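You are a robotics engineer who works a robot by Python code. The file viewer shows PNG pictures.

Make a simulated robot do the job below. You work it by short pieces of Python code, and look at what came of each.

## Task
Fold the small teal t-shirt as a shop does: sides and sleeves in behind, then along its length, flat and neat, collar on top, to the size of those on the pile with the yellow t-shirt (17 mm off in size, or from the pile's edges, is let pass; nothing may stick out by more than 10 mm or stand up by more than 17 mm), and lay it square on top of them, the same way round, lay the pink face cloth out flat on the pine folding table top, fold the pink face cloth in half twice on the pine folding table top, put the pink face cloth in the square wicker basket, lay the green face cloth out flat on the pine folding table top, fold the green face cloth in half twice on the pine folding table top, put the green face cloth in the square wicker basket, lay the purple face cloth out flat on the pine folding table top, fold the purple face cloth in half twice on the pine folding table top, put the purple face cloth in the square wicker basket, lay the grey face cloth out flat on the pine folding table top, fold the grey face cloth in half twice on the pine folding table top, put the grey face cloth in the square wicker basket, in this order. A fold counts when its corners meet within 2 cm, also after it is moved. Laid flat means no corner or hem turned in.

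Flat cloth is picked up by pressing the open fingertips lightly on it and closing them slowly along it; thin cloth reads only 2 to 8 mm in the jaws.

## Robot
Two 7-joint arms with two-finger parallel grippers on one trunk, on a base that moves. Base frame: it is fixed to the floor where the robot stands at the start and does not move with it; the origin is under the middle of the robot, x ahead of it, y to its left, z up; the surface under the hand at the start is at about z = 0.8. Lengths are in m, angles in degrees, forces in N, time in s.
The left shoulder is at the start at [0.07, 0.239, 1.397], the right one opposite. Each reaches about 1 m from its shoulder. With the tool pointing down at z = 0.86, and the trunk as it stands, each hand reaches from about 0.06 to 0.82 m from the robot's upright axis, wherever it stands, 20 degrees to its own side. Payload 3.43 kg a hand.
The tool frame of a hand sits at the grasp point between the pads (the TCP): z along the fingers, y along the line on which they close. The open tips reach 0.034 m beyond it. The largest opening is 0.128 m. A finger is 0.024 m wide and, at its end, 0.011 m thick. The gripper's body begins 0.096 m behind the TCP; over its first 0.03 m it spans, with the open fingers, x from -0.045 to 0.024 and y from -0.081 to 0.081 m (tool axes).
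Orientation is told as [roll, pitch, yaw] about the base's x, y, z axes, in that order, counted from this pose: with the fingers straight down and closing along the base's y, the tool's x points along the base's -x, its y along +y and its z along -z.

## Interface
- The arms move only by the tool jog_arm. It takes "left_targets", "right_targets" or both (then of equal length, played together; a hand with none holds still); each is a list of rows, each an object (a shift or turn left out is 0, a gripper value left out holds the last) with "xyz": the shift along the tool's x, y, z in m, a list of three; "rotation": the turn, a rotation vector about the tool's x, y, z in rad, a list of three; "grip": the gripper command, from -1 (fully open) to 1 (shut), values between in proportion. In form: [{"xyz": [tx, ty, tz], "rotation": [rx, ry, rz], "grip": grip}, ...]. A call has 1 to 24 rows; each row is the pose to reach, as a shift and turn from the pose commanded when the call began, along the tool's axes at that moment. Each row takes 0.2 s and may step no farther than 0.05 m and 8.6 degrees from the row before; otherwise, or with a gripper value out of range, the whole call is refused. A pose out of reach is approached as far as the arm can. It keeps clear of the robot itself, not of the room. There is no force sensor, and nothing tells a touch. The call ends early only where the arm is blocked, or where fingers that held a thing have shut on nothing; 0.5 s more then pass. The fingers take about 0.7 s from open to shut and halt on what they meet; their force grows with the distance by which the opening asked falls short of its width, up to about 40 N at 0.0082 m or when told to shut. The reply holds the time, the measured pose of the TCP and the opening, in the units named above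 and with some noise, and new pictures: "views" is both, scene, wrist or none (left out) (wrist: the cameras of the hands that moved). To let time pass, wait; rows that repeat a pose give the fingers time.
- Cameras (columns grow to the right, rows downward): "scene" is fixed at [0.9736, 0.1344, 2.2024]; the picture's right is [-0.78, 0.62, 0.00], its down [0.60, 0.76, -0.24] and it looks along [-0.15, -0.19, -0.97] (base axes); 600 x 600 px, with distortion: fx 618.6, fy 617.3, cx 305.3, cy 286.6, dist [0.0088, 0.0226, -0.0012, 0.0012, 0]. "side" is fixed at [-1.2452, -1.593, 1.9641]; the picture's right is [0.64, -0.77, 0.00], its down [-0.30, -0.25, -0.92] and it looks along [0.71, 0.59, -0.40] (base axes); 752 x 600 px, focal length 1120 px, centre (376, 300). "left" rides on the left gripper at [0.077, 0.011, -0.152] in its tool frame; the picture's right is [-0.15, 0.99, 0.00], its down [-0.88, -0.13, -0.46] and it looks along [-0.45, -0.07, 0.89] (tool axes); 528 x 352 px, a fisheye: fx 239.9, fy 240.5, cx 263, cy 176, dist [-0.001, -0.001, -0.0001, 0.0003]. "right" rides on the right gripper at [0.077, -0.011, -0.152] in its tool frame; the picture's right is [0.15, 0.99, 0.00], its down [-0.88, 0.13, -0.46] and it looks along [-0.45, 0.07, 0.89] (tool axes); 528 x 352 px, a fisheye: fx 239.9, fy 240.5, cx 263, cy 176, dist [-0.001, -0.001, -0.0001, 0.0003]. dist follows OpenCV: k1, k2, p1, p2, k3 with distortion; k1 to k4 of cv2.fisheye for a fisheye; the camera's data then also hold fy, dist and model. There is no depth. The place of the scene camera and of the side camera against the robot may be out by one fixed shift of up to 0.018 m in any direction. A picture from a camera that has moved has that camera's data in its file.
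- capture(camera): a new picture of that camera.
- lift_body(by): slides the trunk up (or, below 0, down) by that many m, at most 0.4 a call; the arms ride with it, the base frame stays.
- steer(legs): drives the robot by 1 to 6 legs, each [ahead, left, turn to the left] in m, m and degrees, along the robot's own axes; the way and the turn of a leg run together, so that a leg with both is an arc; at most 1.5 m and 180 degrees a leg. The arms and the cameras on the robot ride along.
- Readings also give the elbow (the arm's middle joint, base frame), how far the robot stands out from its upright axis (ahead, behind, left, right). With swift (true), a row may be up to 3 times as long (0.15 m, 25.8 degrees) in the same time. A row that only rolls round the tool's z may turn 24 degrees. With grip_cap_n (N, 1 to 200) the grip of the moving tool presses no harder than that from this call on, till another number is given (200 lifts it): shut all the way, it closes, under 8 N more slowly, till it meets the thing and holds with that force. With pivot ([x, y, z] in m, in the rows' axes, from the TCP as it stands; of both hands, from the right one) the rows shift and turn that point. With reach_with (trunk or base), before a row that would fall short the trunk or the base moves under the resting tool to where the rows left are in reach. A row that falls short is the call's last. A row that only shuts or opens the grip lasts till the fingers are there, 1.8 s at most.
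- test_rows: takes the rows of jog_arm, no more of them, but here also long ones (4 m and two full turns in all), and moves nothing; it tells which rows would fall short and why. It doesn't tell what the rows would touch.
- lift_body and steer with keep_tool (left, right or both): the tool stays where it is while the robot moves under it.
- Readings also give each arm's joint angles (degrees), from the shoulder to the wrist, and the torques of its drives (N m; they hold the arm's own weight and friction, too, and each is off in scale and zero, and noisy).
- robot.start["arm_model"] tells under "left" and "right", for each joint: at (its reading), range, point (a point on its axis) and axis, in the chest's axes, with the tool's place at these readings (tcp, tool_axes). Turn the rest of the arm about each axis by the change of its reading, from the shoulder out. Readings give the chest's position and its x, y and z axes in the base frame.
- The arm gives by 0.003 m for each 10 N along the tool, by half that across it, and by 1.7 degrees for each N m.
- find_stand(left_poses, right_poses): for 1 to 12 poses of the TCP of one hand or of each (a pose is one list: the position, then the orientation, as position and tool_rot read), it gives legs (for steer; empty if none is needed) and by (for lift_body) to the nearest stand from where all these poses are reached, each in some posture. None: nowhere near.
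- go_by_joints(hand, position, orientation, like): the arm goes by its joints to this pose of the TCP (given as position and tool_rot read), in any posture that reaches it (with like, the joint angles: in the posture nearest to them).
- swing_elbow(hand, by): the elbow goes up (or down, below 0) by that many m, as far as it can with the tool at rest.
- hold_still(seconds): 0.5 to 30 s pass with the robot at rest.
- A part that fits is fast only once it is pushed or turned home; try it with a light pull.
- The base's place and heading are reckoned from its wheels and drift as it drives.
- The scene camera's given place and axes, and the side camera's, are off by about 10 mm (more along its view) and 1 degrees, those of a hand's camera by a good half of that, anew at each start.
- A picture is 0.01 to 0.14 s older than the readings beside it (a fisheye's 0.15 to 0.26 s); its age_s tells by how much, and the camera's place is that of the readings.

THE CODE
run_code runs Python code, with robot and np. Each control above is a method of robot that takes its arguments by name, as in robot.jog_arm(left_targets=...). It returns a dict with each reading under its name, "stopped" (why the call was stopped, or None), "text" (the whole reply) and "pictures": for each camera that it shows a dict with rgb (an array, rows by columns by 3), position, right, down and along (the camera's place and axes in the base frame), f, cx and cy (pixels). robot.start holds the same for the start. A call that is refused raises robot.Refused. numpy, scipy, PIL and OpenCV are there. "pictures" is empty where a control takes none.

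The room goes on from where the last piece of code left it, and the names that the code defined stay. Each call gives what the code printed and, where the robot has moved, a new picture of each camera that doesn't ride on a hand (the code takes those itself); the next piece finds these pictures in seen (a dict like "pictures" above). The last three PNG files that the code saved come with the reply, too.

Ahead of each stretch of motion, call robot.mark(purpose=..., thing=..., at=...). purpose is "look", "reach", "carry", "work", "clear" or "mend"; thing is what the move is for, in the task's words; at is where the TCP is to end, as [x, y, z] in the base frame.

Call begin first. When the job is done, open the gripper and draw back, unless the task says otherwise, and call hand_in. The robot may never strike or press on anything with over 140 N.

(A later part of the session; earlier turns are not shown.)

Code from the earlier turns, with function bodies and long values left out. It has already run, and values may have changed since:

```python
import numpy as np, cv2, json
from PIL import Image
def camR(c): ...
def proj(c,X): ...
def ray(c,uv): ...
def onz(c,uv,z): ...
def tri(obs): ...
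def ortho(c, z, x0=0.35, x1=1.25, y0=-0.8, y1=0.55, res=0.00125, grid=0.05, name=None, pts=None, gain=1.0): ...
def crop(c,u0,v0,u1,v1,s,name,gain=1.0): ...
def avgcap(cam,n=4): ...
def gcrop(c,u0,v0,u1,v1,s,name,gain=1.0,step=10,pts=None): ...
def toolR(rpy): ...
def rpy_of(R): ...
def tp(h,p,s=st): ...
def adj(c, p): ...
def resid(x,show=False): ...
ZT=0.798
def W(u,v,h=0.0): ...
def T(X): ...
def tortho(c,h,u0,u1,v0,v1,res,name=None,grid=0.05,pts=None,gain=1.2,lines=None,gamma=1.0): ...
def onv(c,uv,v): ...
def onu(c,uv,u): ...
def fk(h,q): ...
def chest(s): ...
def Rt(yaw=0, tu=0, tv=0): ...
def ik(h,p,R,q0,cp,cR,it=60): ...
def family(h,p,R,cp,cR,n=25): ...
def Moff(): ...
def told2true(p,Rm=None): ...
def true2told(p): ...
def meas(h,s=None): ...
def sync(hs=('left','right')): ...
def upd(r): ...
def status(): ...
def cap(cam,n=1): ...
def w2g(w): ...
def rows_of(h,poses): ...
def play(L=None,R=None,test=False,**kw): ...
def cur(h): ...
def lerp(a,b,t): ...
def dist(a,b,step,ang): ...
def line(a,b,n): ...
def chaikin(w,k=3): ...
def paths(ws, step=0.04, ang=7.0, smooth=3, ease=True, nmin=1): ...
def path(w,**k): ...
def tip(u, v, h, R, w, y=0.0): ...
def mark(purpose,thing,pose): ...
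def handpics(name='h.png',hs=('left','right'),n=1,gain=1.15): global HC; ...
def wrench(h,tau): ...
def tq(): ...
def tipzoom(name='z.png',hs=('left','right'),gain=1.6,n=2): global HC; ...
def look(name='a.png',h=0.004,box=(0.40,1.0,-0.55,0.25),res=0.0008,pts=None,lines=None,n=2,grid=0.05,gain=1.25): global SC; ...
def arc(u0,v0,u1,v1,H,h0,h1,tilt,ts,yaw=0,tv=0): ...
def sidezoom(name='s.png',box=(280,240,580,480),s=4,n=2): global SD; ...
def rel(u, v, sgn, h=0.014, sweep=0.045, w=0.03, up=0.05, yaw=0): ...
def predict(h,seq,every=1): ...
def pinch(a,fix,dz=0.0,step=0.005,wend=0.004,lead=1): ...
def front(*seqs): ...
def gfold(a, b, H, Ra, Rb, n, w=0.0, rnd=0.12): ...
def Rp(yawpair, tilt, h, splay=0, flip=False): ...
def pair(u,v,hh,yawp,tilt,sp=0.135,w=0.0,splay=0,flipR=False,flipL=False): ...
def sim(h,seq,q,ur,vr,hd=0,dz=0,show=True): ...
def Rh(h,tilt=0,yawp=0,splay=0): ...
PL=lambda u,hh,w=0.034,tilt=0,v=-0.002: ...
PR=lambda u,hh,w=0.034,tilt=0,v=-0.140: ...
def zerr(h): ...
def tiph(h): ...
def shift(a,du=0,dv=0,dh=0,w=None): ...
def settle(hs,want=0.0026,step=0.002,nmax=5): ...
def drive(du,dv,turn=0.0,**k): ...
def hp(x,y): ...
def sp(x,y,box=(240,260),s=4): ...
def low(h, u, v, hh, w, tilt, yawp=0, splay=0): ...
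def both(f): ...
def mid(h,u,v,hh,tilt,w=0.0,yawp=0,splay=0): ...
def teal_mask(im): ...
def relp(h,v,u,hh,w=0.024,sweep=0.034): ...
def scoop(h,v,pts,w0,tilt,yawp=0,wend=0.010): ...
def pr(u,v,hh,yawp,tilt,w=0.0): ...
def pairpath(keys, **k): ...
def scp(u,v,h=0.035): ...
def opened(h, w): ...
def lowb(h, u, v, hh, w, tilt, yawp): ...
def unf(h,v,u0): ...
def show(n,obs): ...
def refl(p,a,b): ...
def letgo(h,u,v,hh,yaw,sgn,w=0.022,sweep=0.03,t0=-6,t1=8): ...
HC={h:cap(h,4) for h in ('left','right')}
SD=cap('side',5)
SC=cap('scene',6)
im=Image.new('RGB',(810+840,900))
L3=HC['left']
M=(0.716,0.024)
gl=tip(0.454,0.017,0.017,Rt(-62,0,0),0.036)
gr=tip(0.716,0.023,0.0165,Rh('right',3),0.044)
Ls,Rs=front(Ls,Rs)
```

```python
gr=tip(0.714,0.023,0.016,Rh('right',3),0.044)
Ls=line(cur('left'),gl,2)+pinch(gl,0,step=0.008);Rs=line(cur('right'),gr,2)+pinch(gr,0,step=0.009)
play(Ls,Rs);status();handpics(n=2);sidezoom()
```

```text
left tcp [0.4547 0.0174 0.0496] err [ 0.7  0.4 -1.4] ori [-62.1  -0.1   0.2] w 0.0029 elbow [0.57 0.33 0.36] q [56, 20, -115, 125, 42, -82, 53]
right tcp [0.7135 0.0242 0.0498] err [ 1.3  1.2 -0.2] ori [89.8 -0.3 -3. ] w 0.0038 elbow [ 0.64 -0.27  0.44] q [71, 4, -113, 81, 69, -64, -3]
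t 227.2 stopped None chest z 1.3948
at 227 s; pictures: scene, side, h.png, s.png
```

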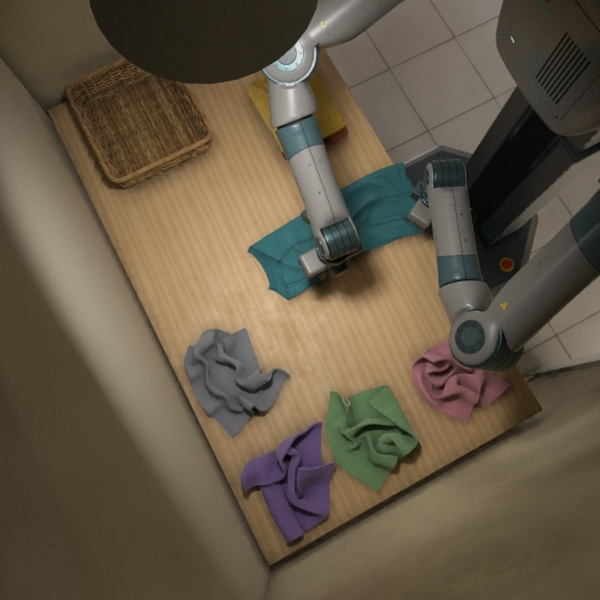

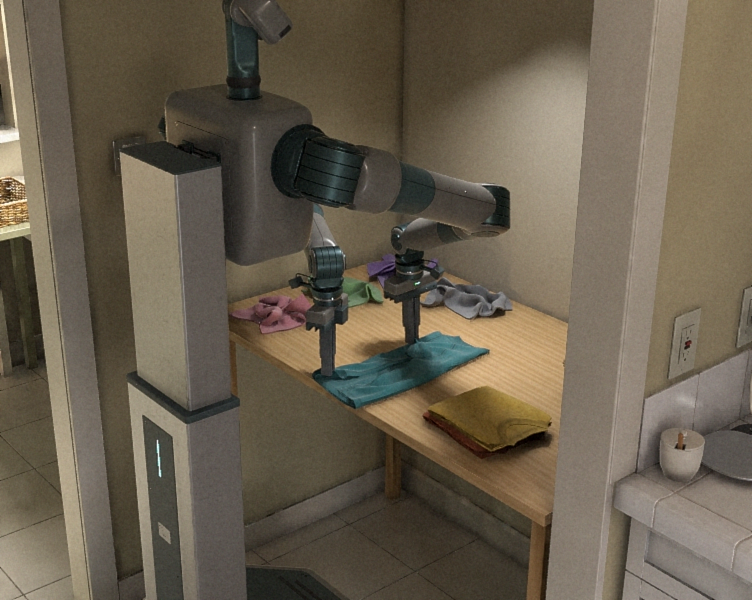

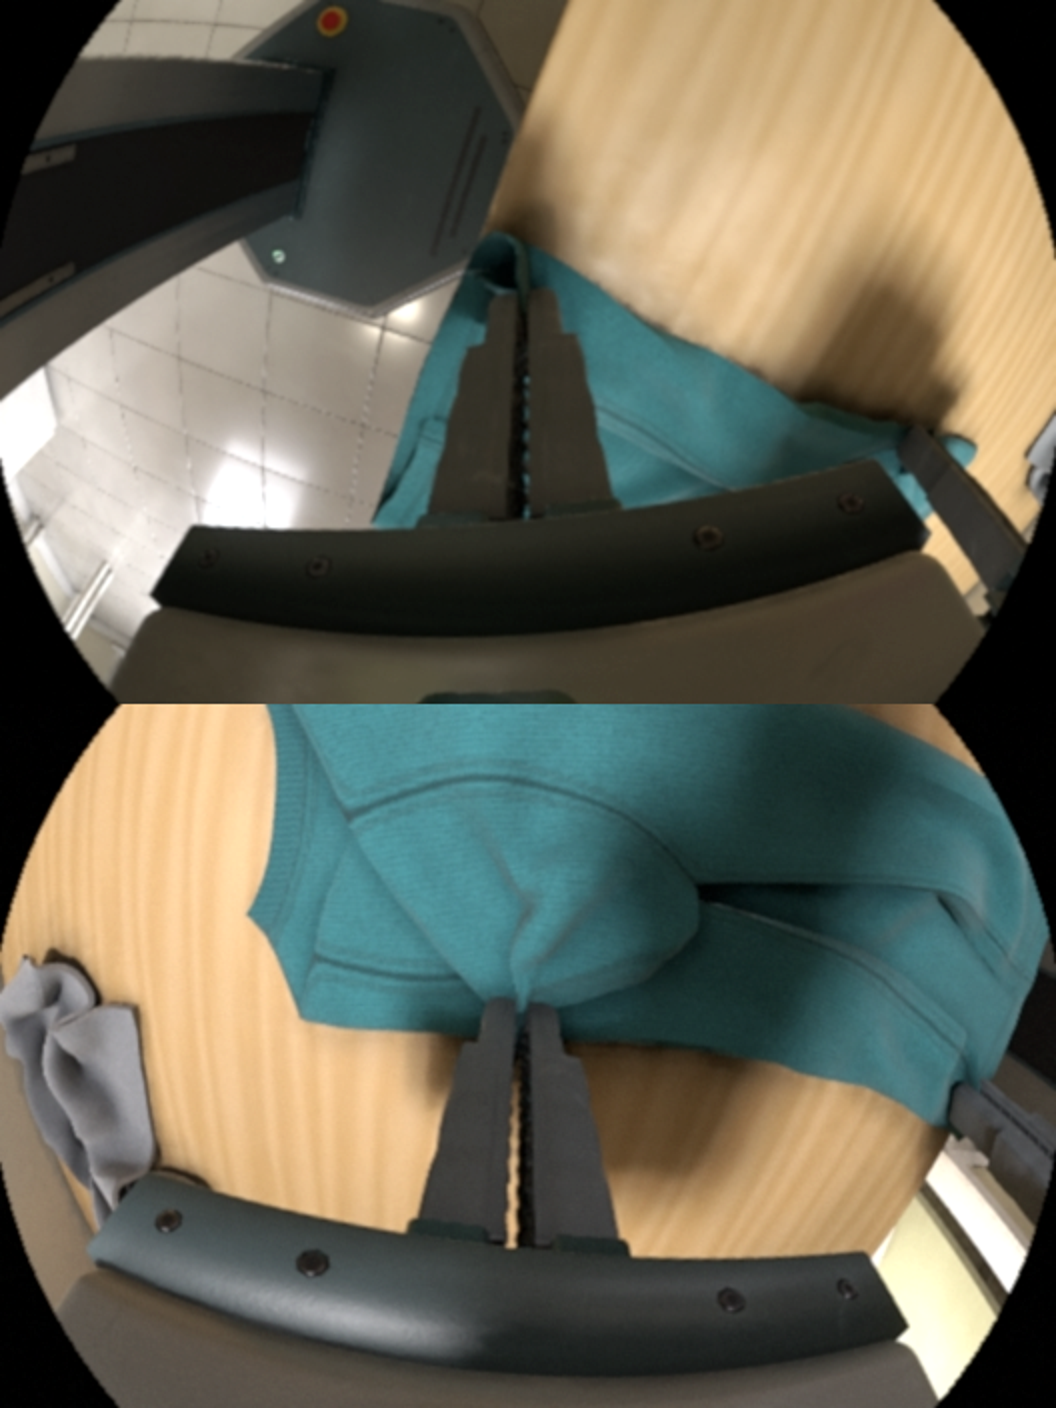

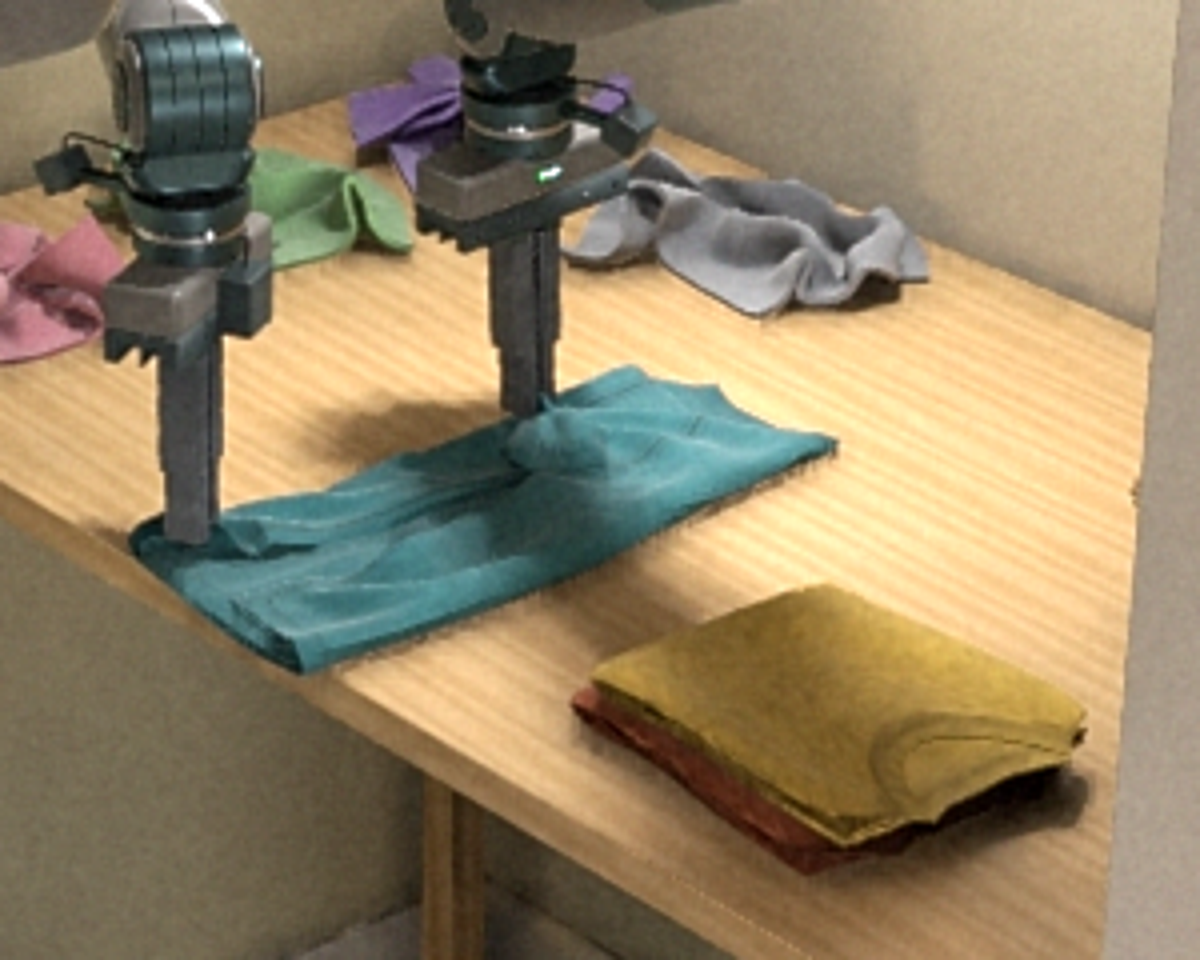

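```python
Lw=[cur('left'),tip(0.451,0.014,0.050,Rt(-55,3,0),0),tip(0.443,-0.008,0.050,Rt(-45,8,0),0),tip(0.438,-0.028,0.016,Rt(-40,14,0),0)]
Rw=[cur('right'),tip(0.718,-0.012,0.06,Rh('right',3),0),tip(0.730,-0.075,0.112,Rt(87,0,-3),0),tip(0.738,-0.128,0.122,Rt(84,0,-3),0)]
Ls,Rs=paths([Lw,Rw],step=0.02,ang=6)
predict('left',Ls);predict('right',Rs);mark('mend','teal t-shirt',Rw[-1])
play(Ls,Rs);status();handpics(n=2);sidezoom();look('a.png',0.006,box=(0.38,0.92,-0.28,0.16),res=0.0006,n=3,gain=1.5)
```

```text
left elbow v range 0.22 0.32 h min 0.32 end [0.56 0.22 0.32] q [51, 6, -110, 113, 51, -100, 76] res 0.0001
right elbow v range -0.43 -0.28 h min 0.45 end [ 0.64 -0.43  0.53] q [82, 25, -111, 100, 74, -67, -3] res 0.0001
left tcp [ 0.439  -0.0363  0.0477] err [ 1.  -0.1 -1.3] ori [-40.1  14.1  -0. ] w 0.0029 elbow [0.56 0.22 0.32] q [50, 6, -110, 114, 51, -100, 76]
right tcp [ 0.7376 -0.1273  0.1558] err [ 1.4  0.7 -0.2] ori [84.  -0.1 -3. ] w 0.0038 elbow [ 0.64 -0.42  0.53] q [82, 25, -112, 101, 74, -67, -2]
t 230.7 stopped None chest z 1.3957
at 231 s; pictures: scene, side, h.png, s.png, a.png
```

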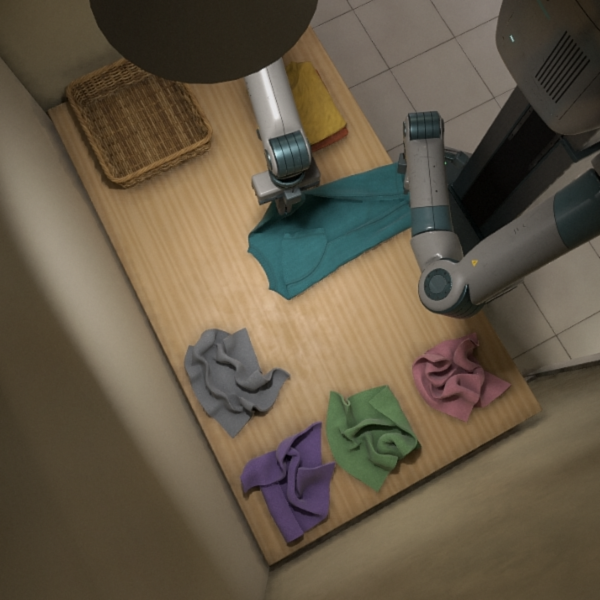

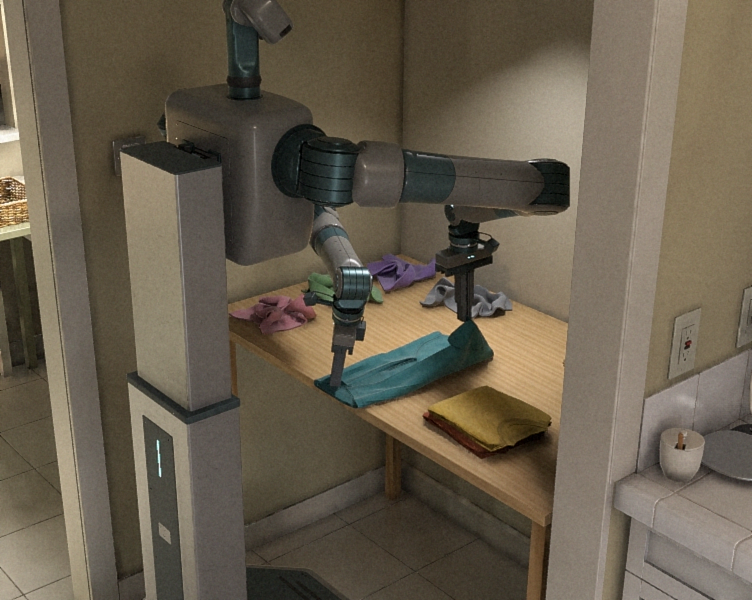

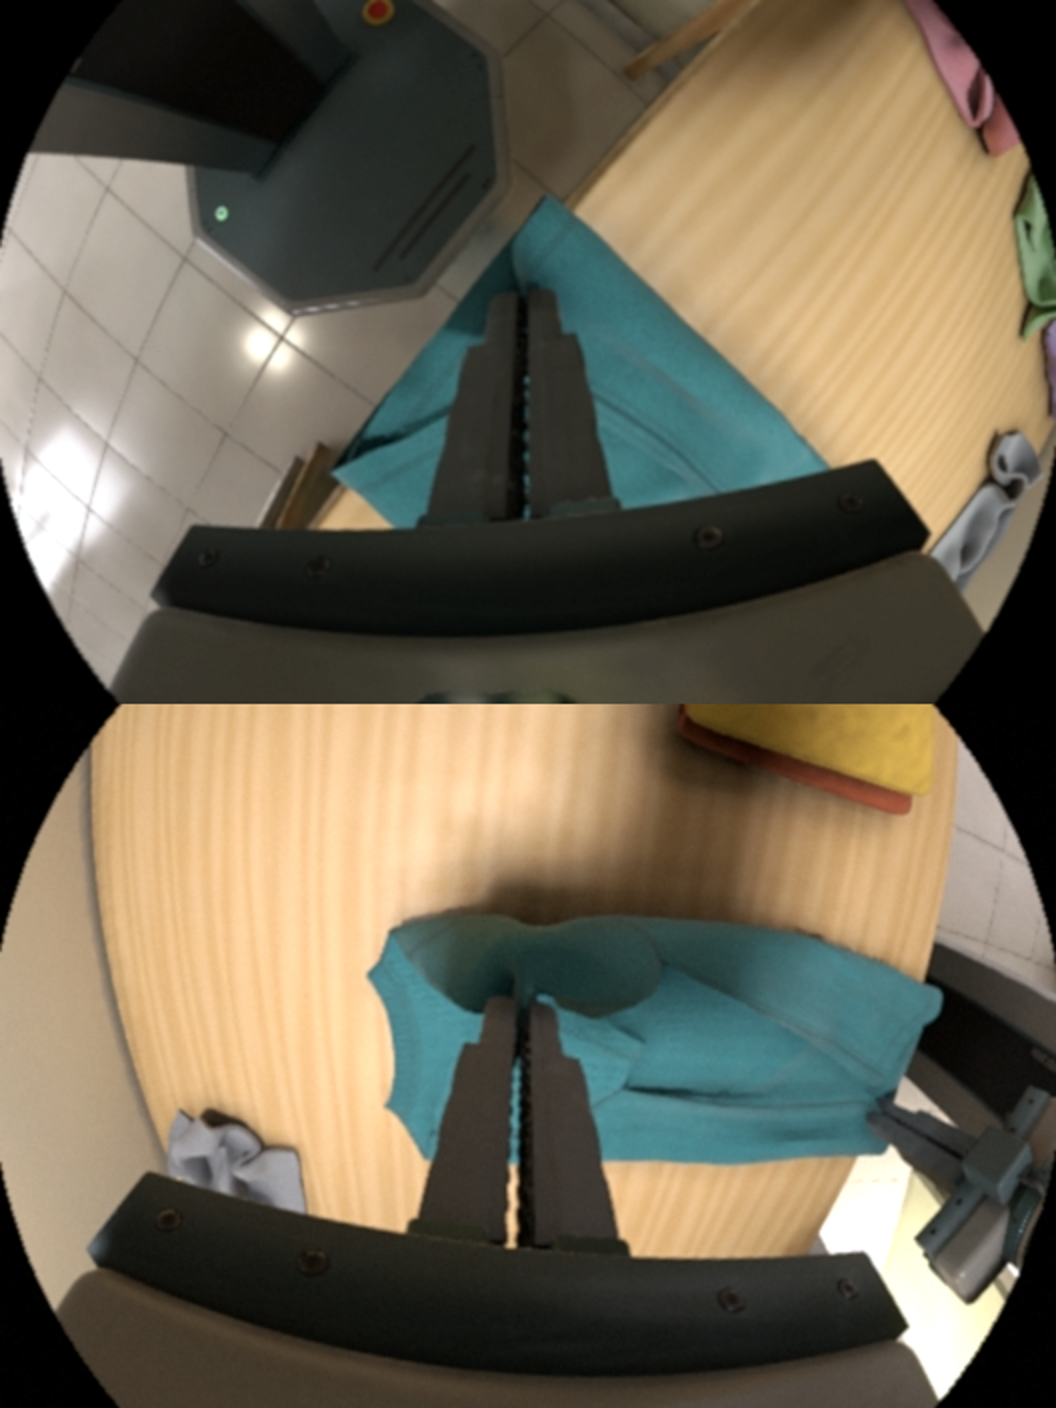

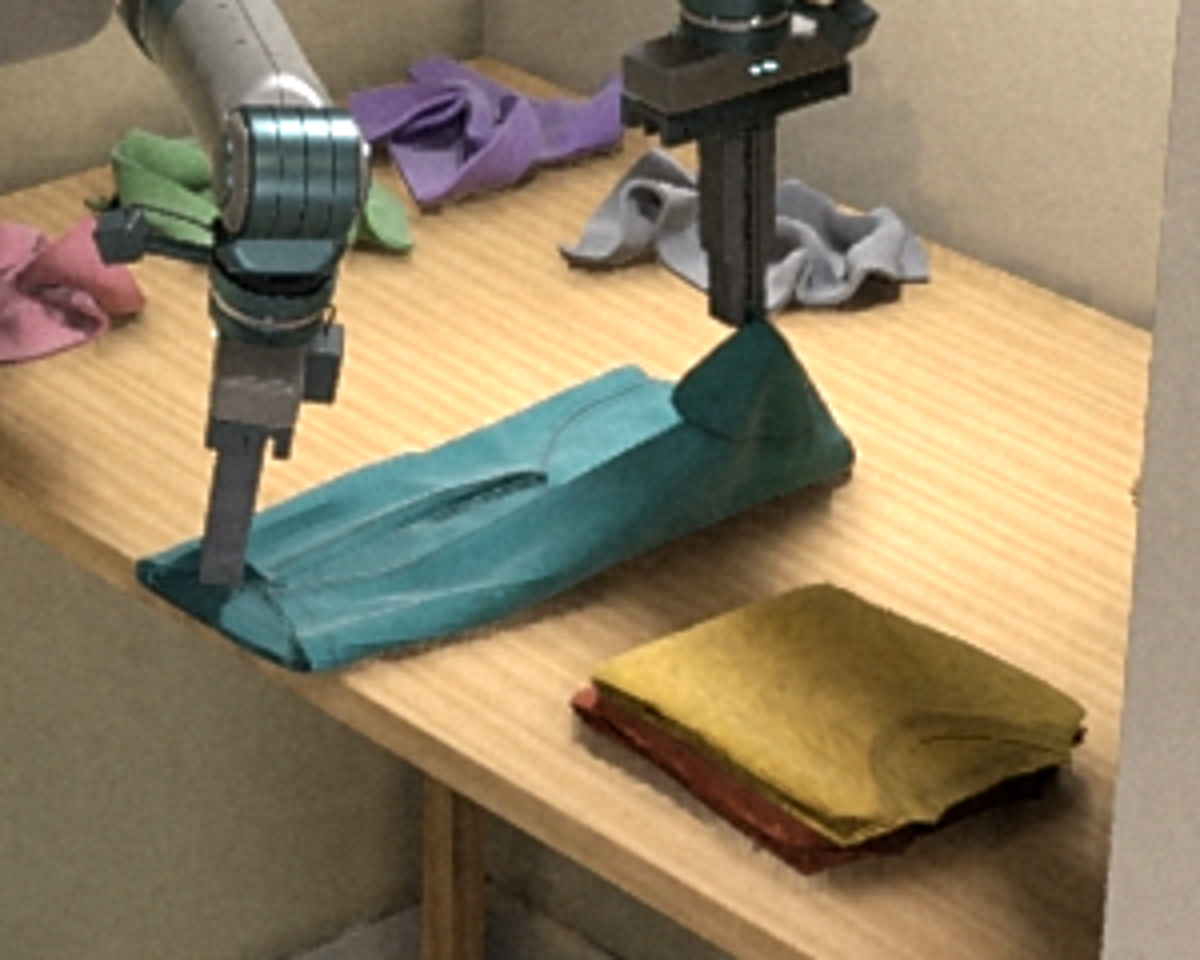

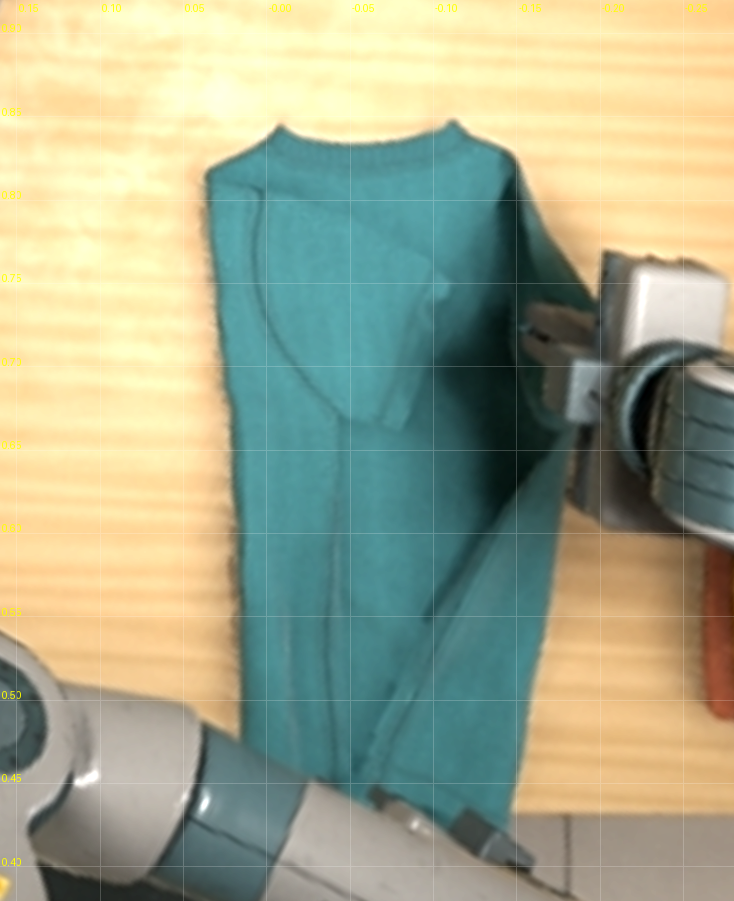

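```python
Rw=[cur('right'),tip(0.737,-0.088,0.118,Rt(84,-4,-3),0),tip(0.735,-0.042,0.070,Rt(82,-9,-3),0),tip(0.733,-0.008,0.019,Rt(80,-12,-3),0)]
Rs=path(Rw,step=0.018,ang=6);predict('right',Rs);mark('work','teal t-shirt',Rw[-1])
play(None,Rs);status();handpics(n=2);look('a.png',0.006,box=(0.38,0.92,-0.28,0.16),res=0.0006,n=3,gain=1.5)
tortho(HC['left'],0.008,0.39,0.60,-0.18,0.08,0.0004,'l.png',grid=0.02,gain=1.5)
```

```text
right elbow v range -0.41 -0.24 h min 0.45 end [ 0.64 -0.24  0.45] q [72, -1, -116, 72, 73, -73, 3] res 0.0002
left tcp [ 0.4391 -0.0354  0.0481] err [ 1.1  0.9 -0.9] ori [-40.1  14.   -0.1] w 0.0029 elbow [0.56 0.22 0.32] q [51, 6, -110, 114, 51, -100, 76]
right tcp [7.322e-01 2.000e-04 5.190e-02] err [ 0.9  1.1 -0.3] ori [ 80.  -12.   -3.3] w 0.0038 elbow [ 0.64 -0.24  0.45] q [72, -1, -115, 74, 72, -73, 4]
t 233.4 stopped None chest z 1.3949
at 233 s; pictures: scene, side, h.png, a.png, l.png
```

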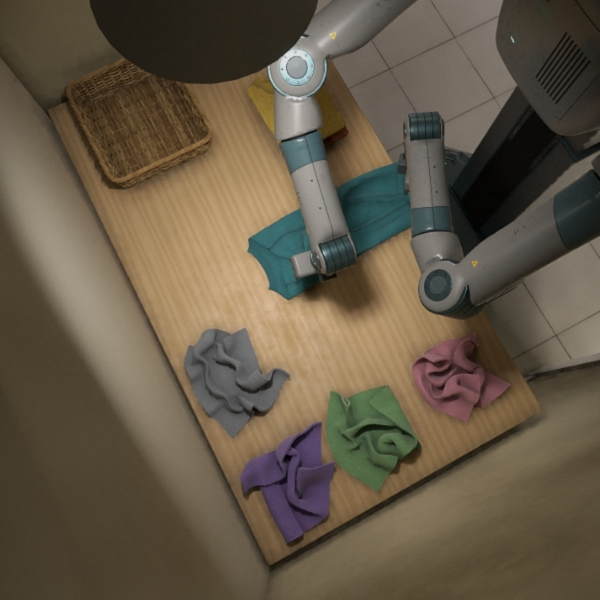

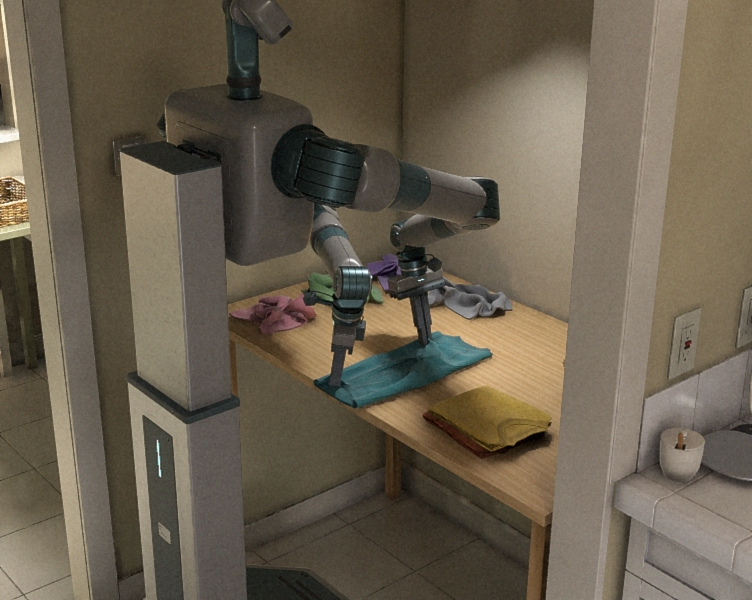

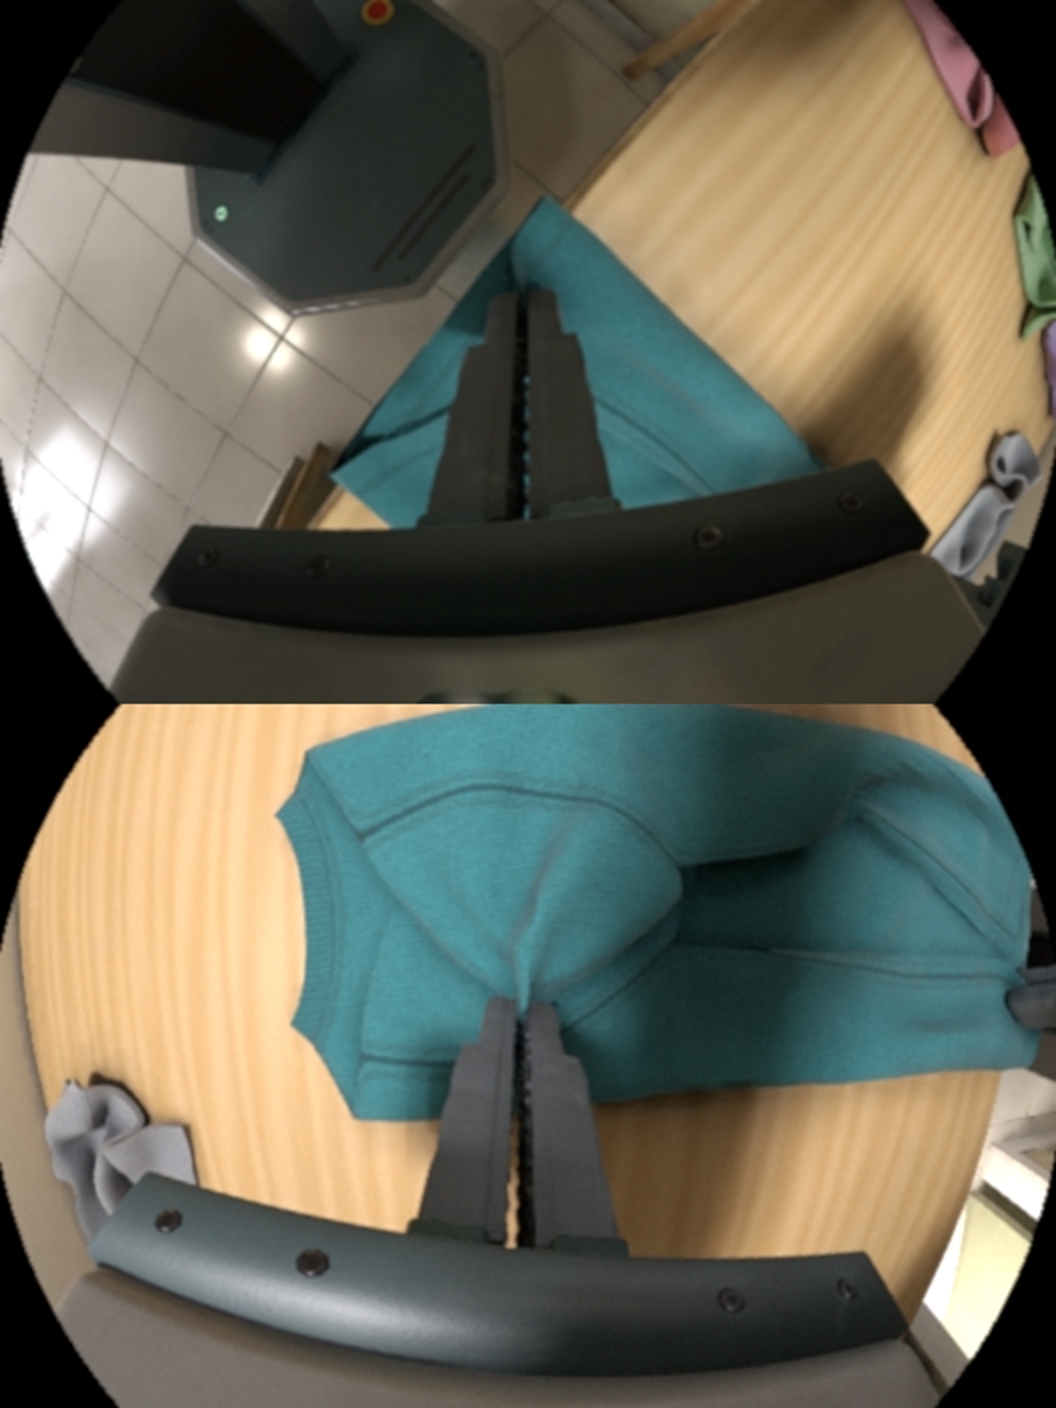

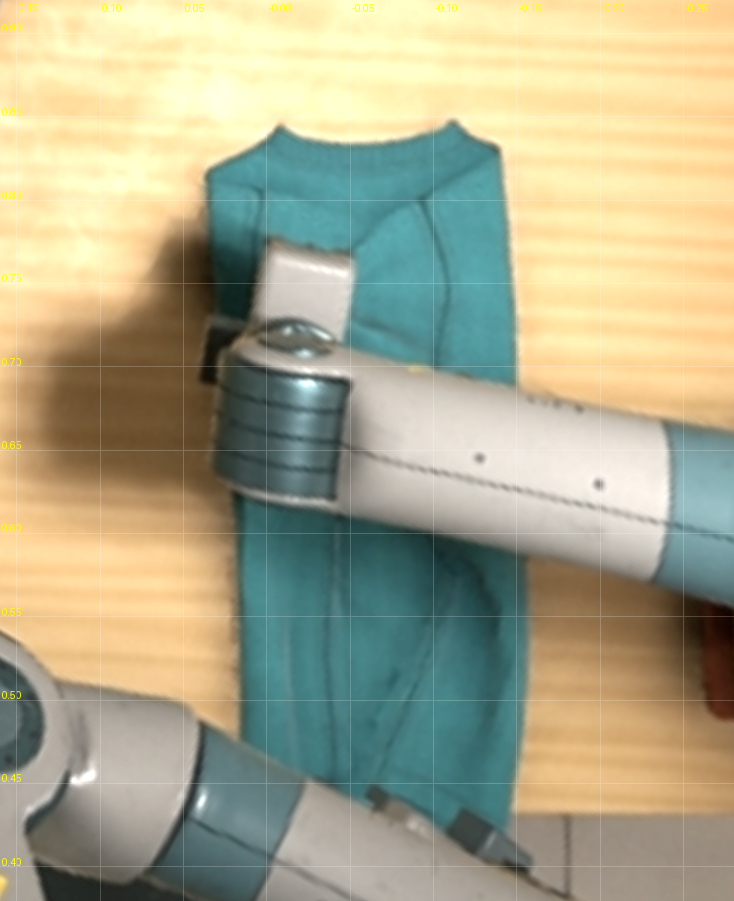

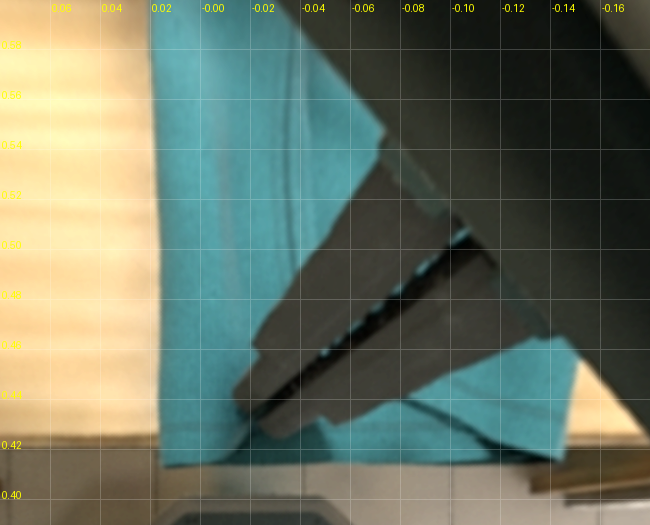

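```python
def drop(h,w=0.036,up=0.04,n=3):
    a=cur(h);return [shift(a,dh=0.0006*(i+1),w=w) for i in range(n)]+line(shift(a,dh=0.002,w=w),shift(a,dh=up,w=w),2)
Ls=drop('left');Rs=drop('right',w=0.04)
gl=tip(0.46,0.03,0.065,Rh('left',0),0.03);gr=tip(0.50,-0.17,0.07,Rh('right',0),0.03)
A,B=paths([[Ls[-1],gl],[Rs[-1],gr]],step=0.04,ang=8)
predict('left',Ls+A);predict('right',Rs+B)
mark('clear','teal t-shirt',gr);play(Ls+A,Rs+B);status();handpics(n=2);sidezoom();look('a.png',0.006,box=(0.38,0.92,-0.28,0.16),res=0.0006,n=3,gain=1.5)
```

```text
left elbow v range 0.22 0.33 h min 0.32 end [0.61 0.33 0.41] q [66, 20, -119, 131, 48, -80, 30] res 0.0002
right elbow v range -0.47 -0.24 h min 0.45 end [ 0.6  -0.47  0.47] q [73, 30, -124, 132, 49, -71, 24] res 0.0001
left tcp [0.4612 0.0304 0.0978] err [ 1.2  0.4 -1.2] ori [-90.1   0.    0.1] w 0.0299 elbow [0.62 0.31 0.43] q [68, 18, -122, 131, 48, -78, 33]
right tcp [ 0.5011 -0.1684  0.1038] err [ 1.1  1.6 -0.2] ori [90.1  0.1  0.1] w 0.0319 elbow [ 0.6  -0.46  0.47] q [73, 30, -124, 132, 48, -72, 24]
t 237.0 stopped None chest z 1.3953
at 237 s; pictures: scene, side, h.png, s.png, a.png
```

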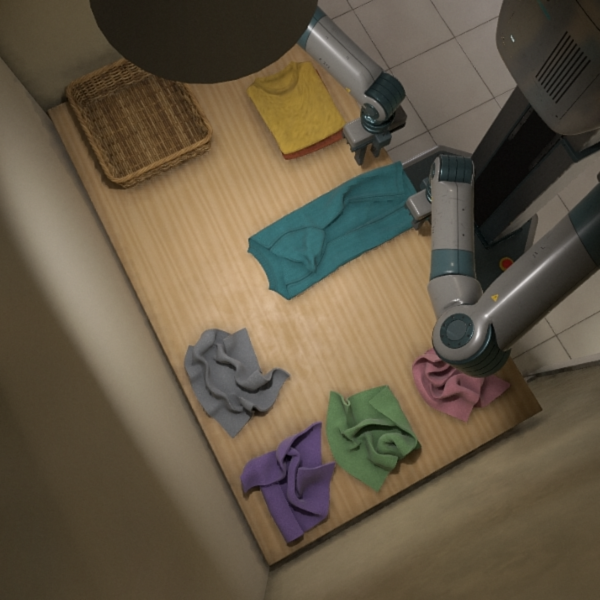

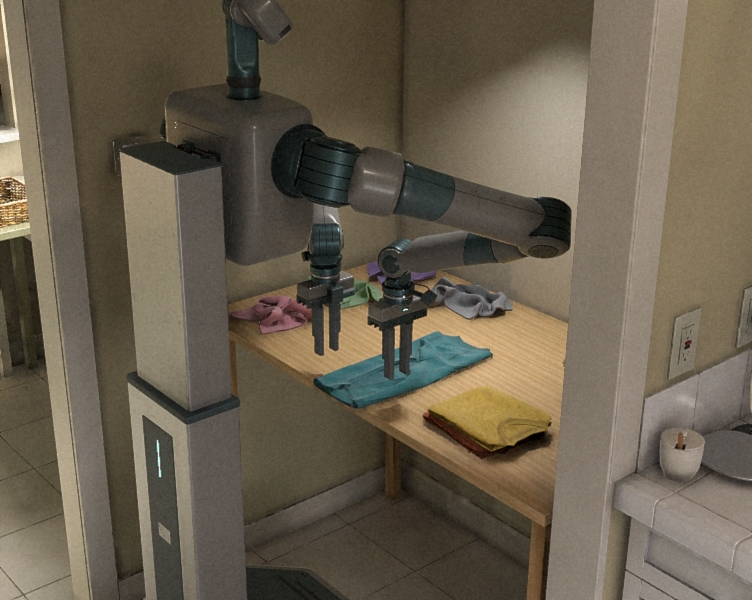

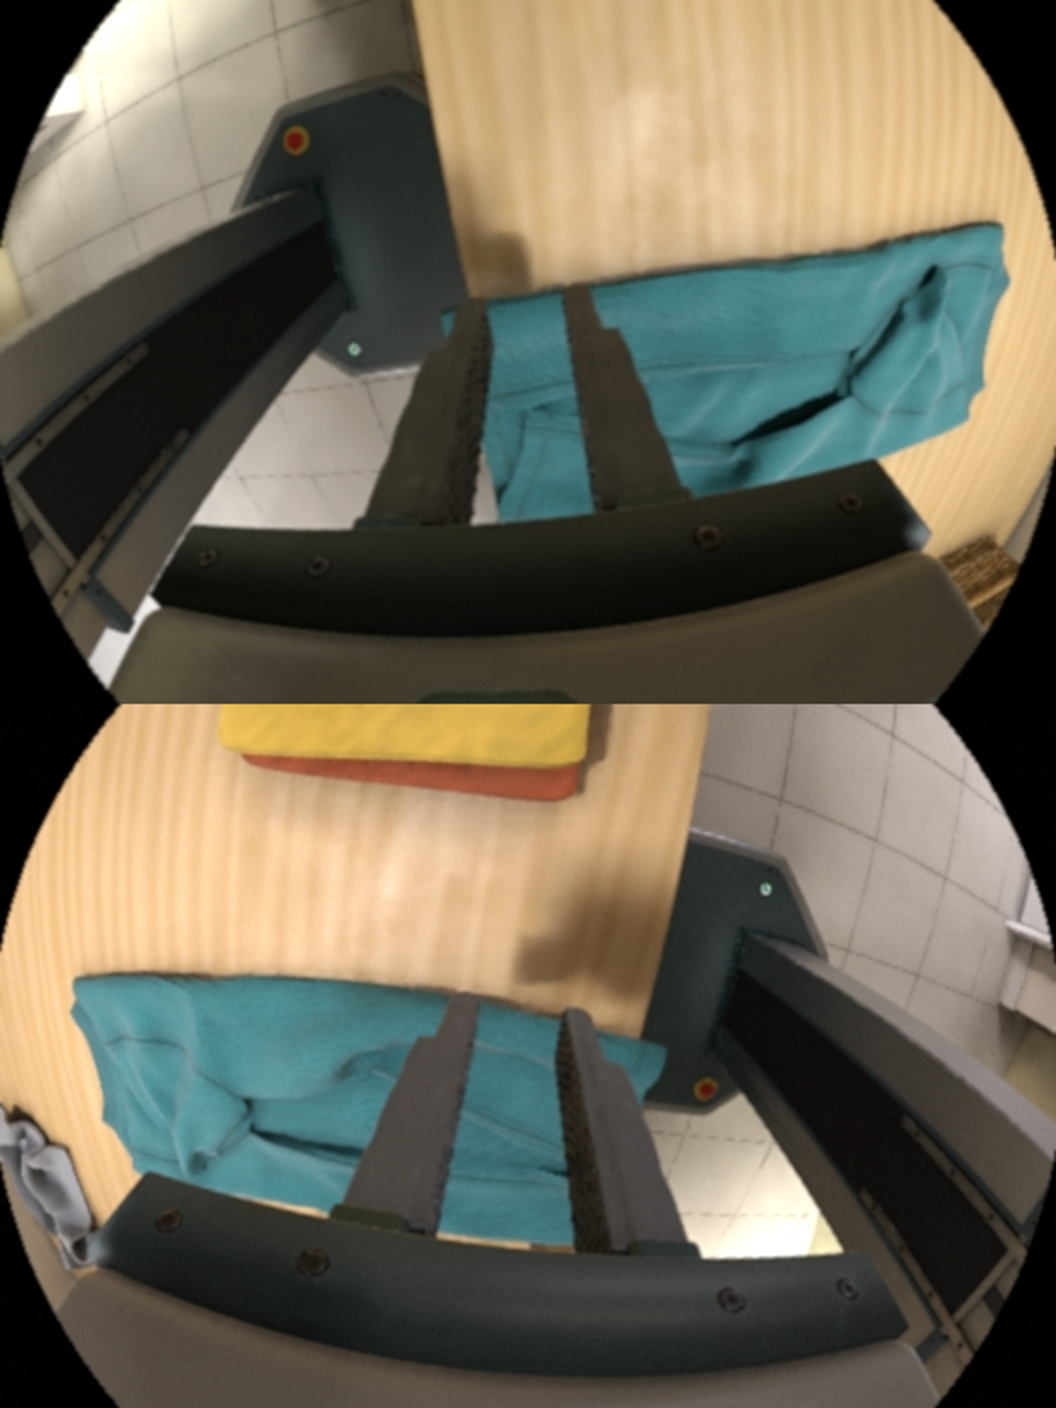

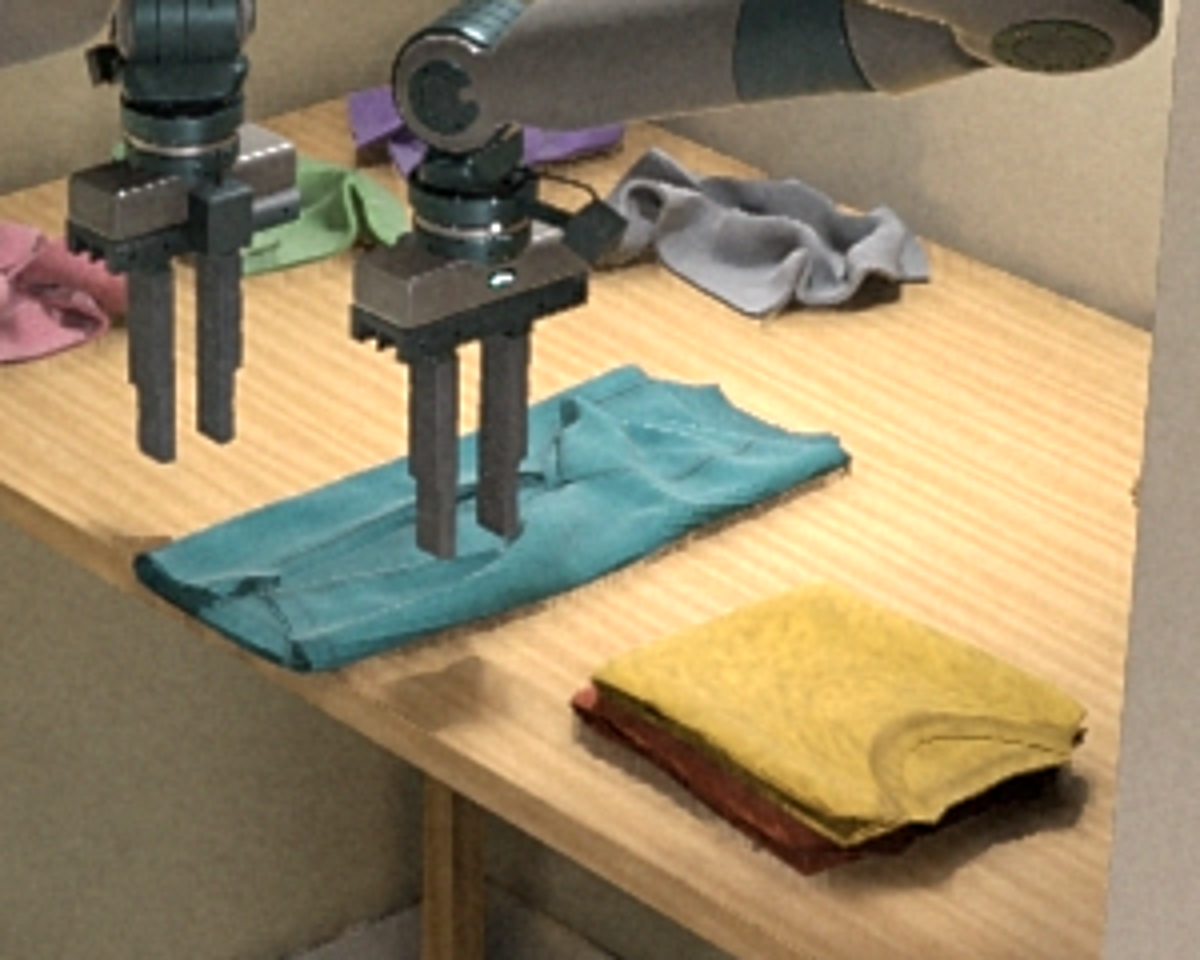

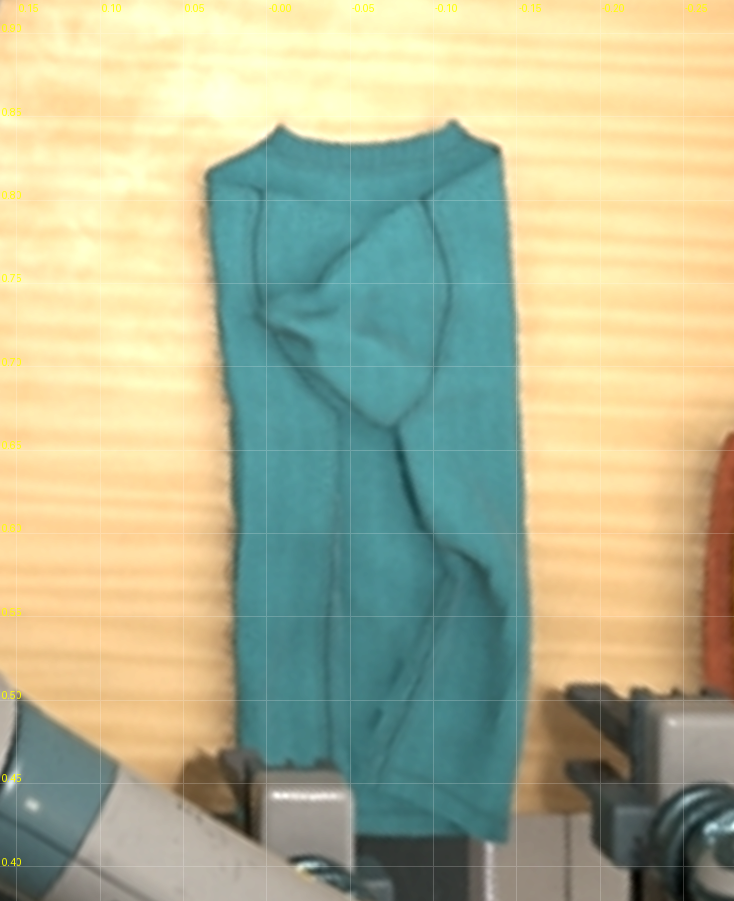

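```python
RL=Rt(-75,0,-3);RR=Rh('right',0)
gl=tip(0.722,-0.030,0.0125,RL,0.028);gr=tip(0.500,-0.098,0.0078,RR,0.016)
Ls,Rs=paths([[cur('left'),tip(0.66,-0.01,0.075,RL,0.028),shift(gl,dh=0.04),gl],[cur('right'),tip(0.50,-0.13,0.06,RR,0.02),shift(gr,dh=0.03),gr]],step=0.035)
sp_=[shift(gl,dh=-0.0003*i,w=w) for i,w in enumerate([0.04,0.052,0.06,0.06],1)]
dr=line(gr,shift(gr,du=-0.024,dv=0.003),4)
predict('left',Ls);predict('right',Rs)
mark('work','teal t-shirt',gl);play(Ls+sp_+[sp_[-1]]*2,Rs+[gr]*2+dr);status();print(zerr('left'),zerr('right'));handpics(n=2);sidezoom()
```

```text
left elbow v range 0.26 0.32 h min 0.44 end [0.63 0.26 0.44] q [71, 11, -113, 84, 68, -62, 8] res 0.0
right elbow v range -0.46 -0.39 h min 0.41 end [ 0.61 -0.39  0.41] q [66, 19, -123, 120, 48, -70, 25] res 0.0001
left tcp [ 0.7217 -0.0294  0.0449] err [ 1.5  0.6 -0.4] ori [-75.   -0.3  -2.8] w 0.0597 elbow [0.63 0.26 0.44] q [70, 11, -112, 85, 68, -63, 8]
right tcp [ 0.4774 -0.0938  0.0418] err [ 1.4  1.2 -0. ] ori [90.1 -0.2 -0. ] w 0.0159 elbow [ 0.61 -0.38  0.4 ] q [64, 18, -123, 122, 45, -73, 29]
t 240.8 stopped None chest z 1.3963
-0.00035340418165552556 -1.1102230246251565e-16
at 241 s; pictures: scene, side, h.png, s.png
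```

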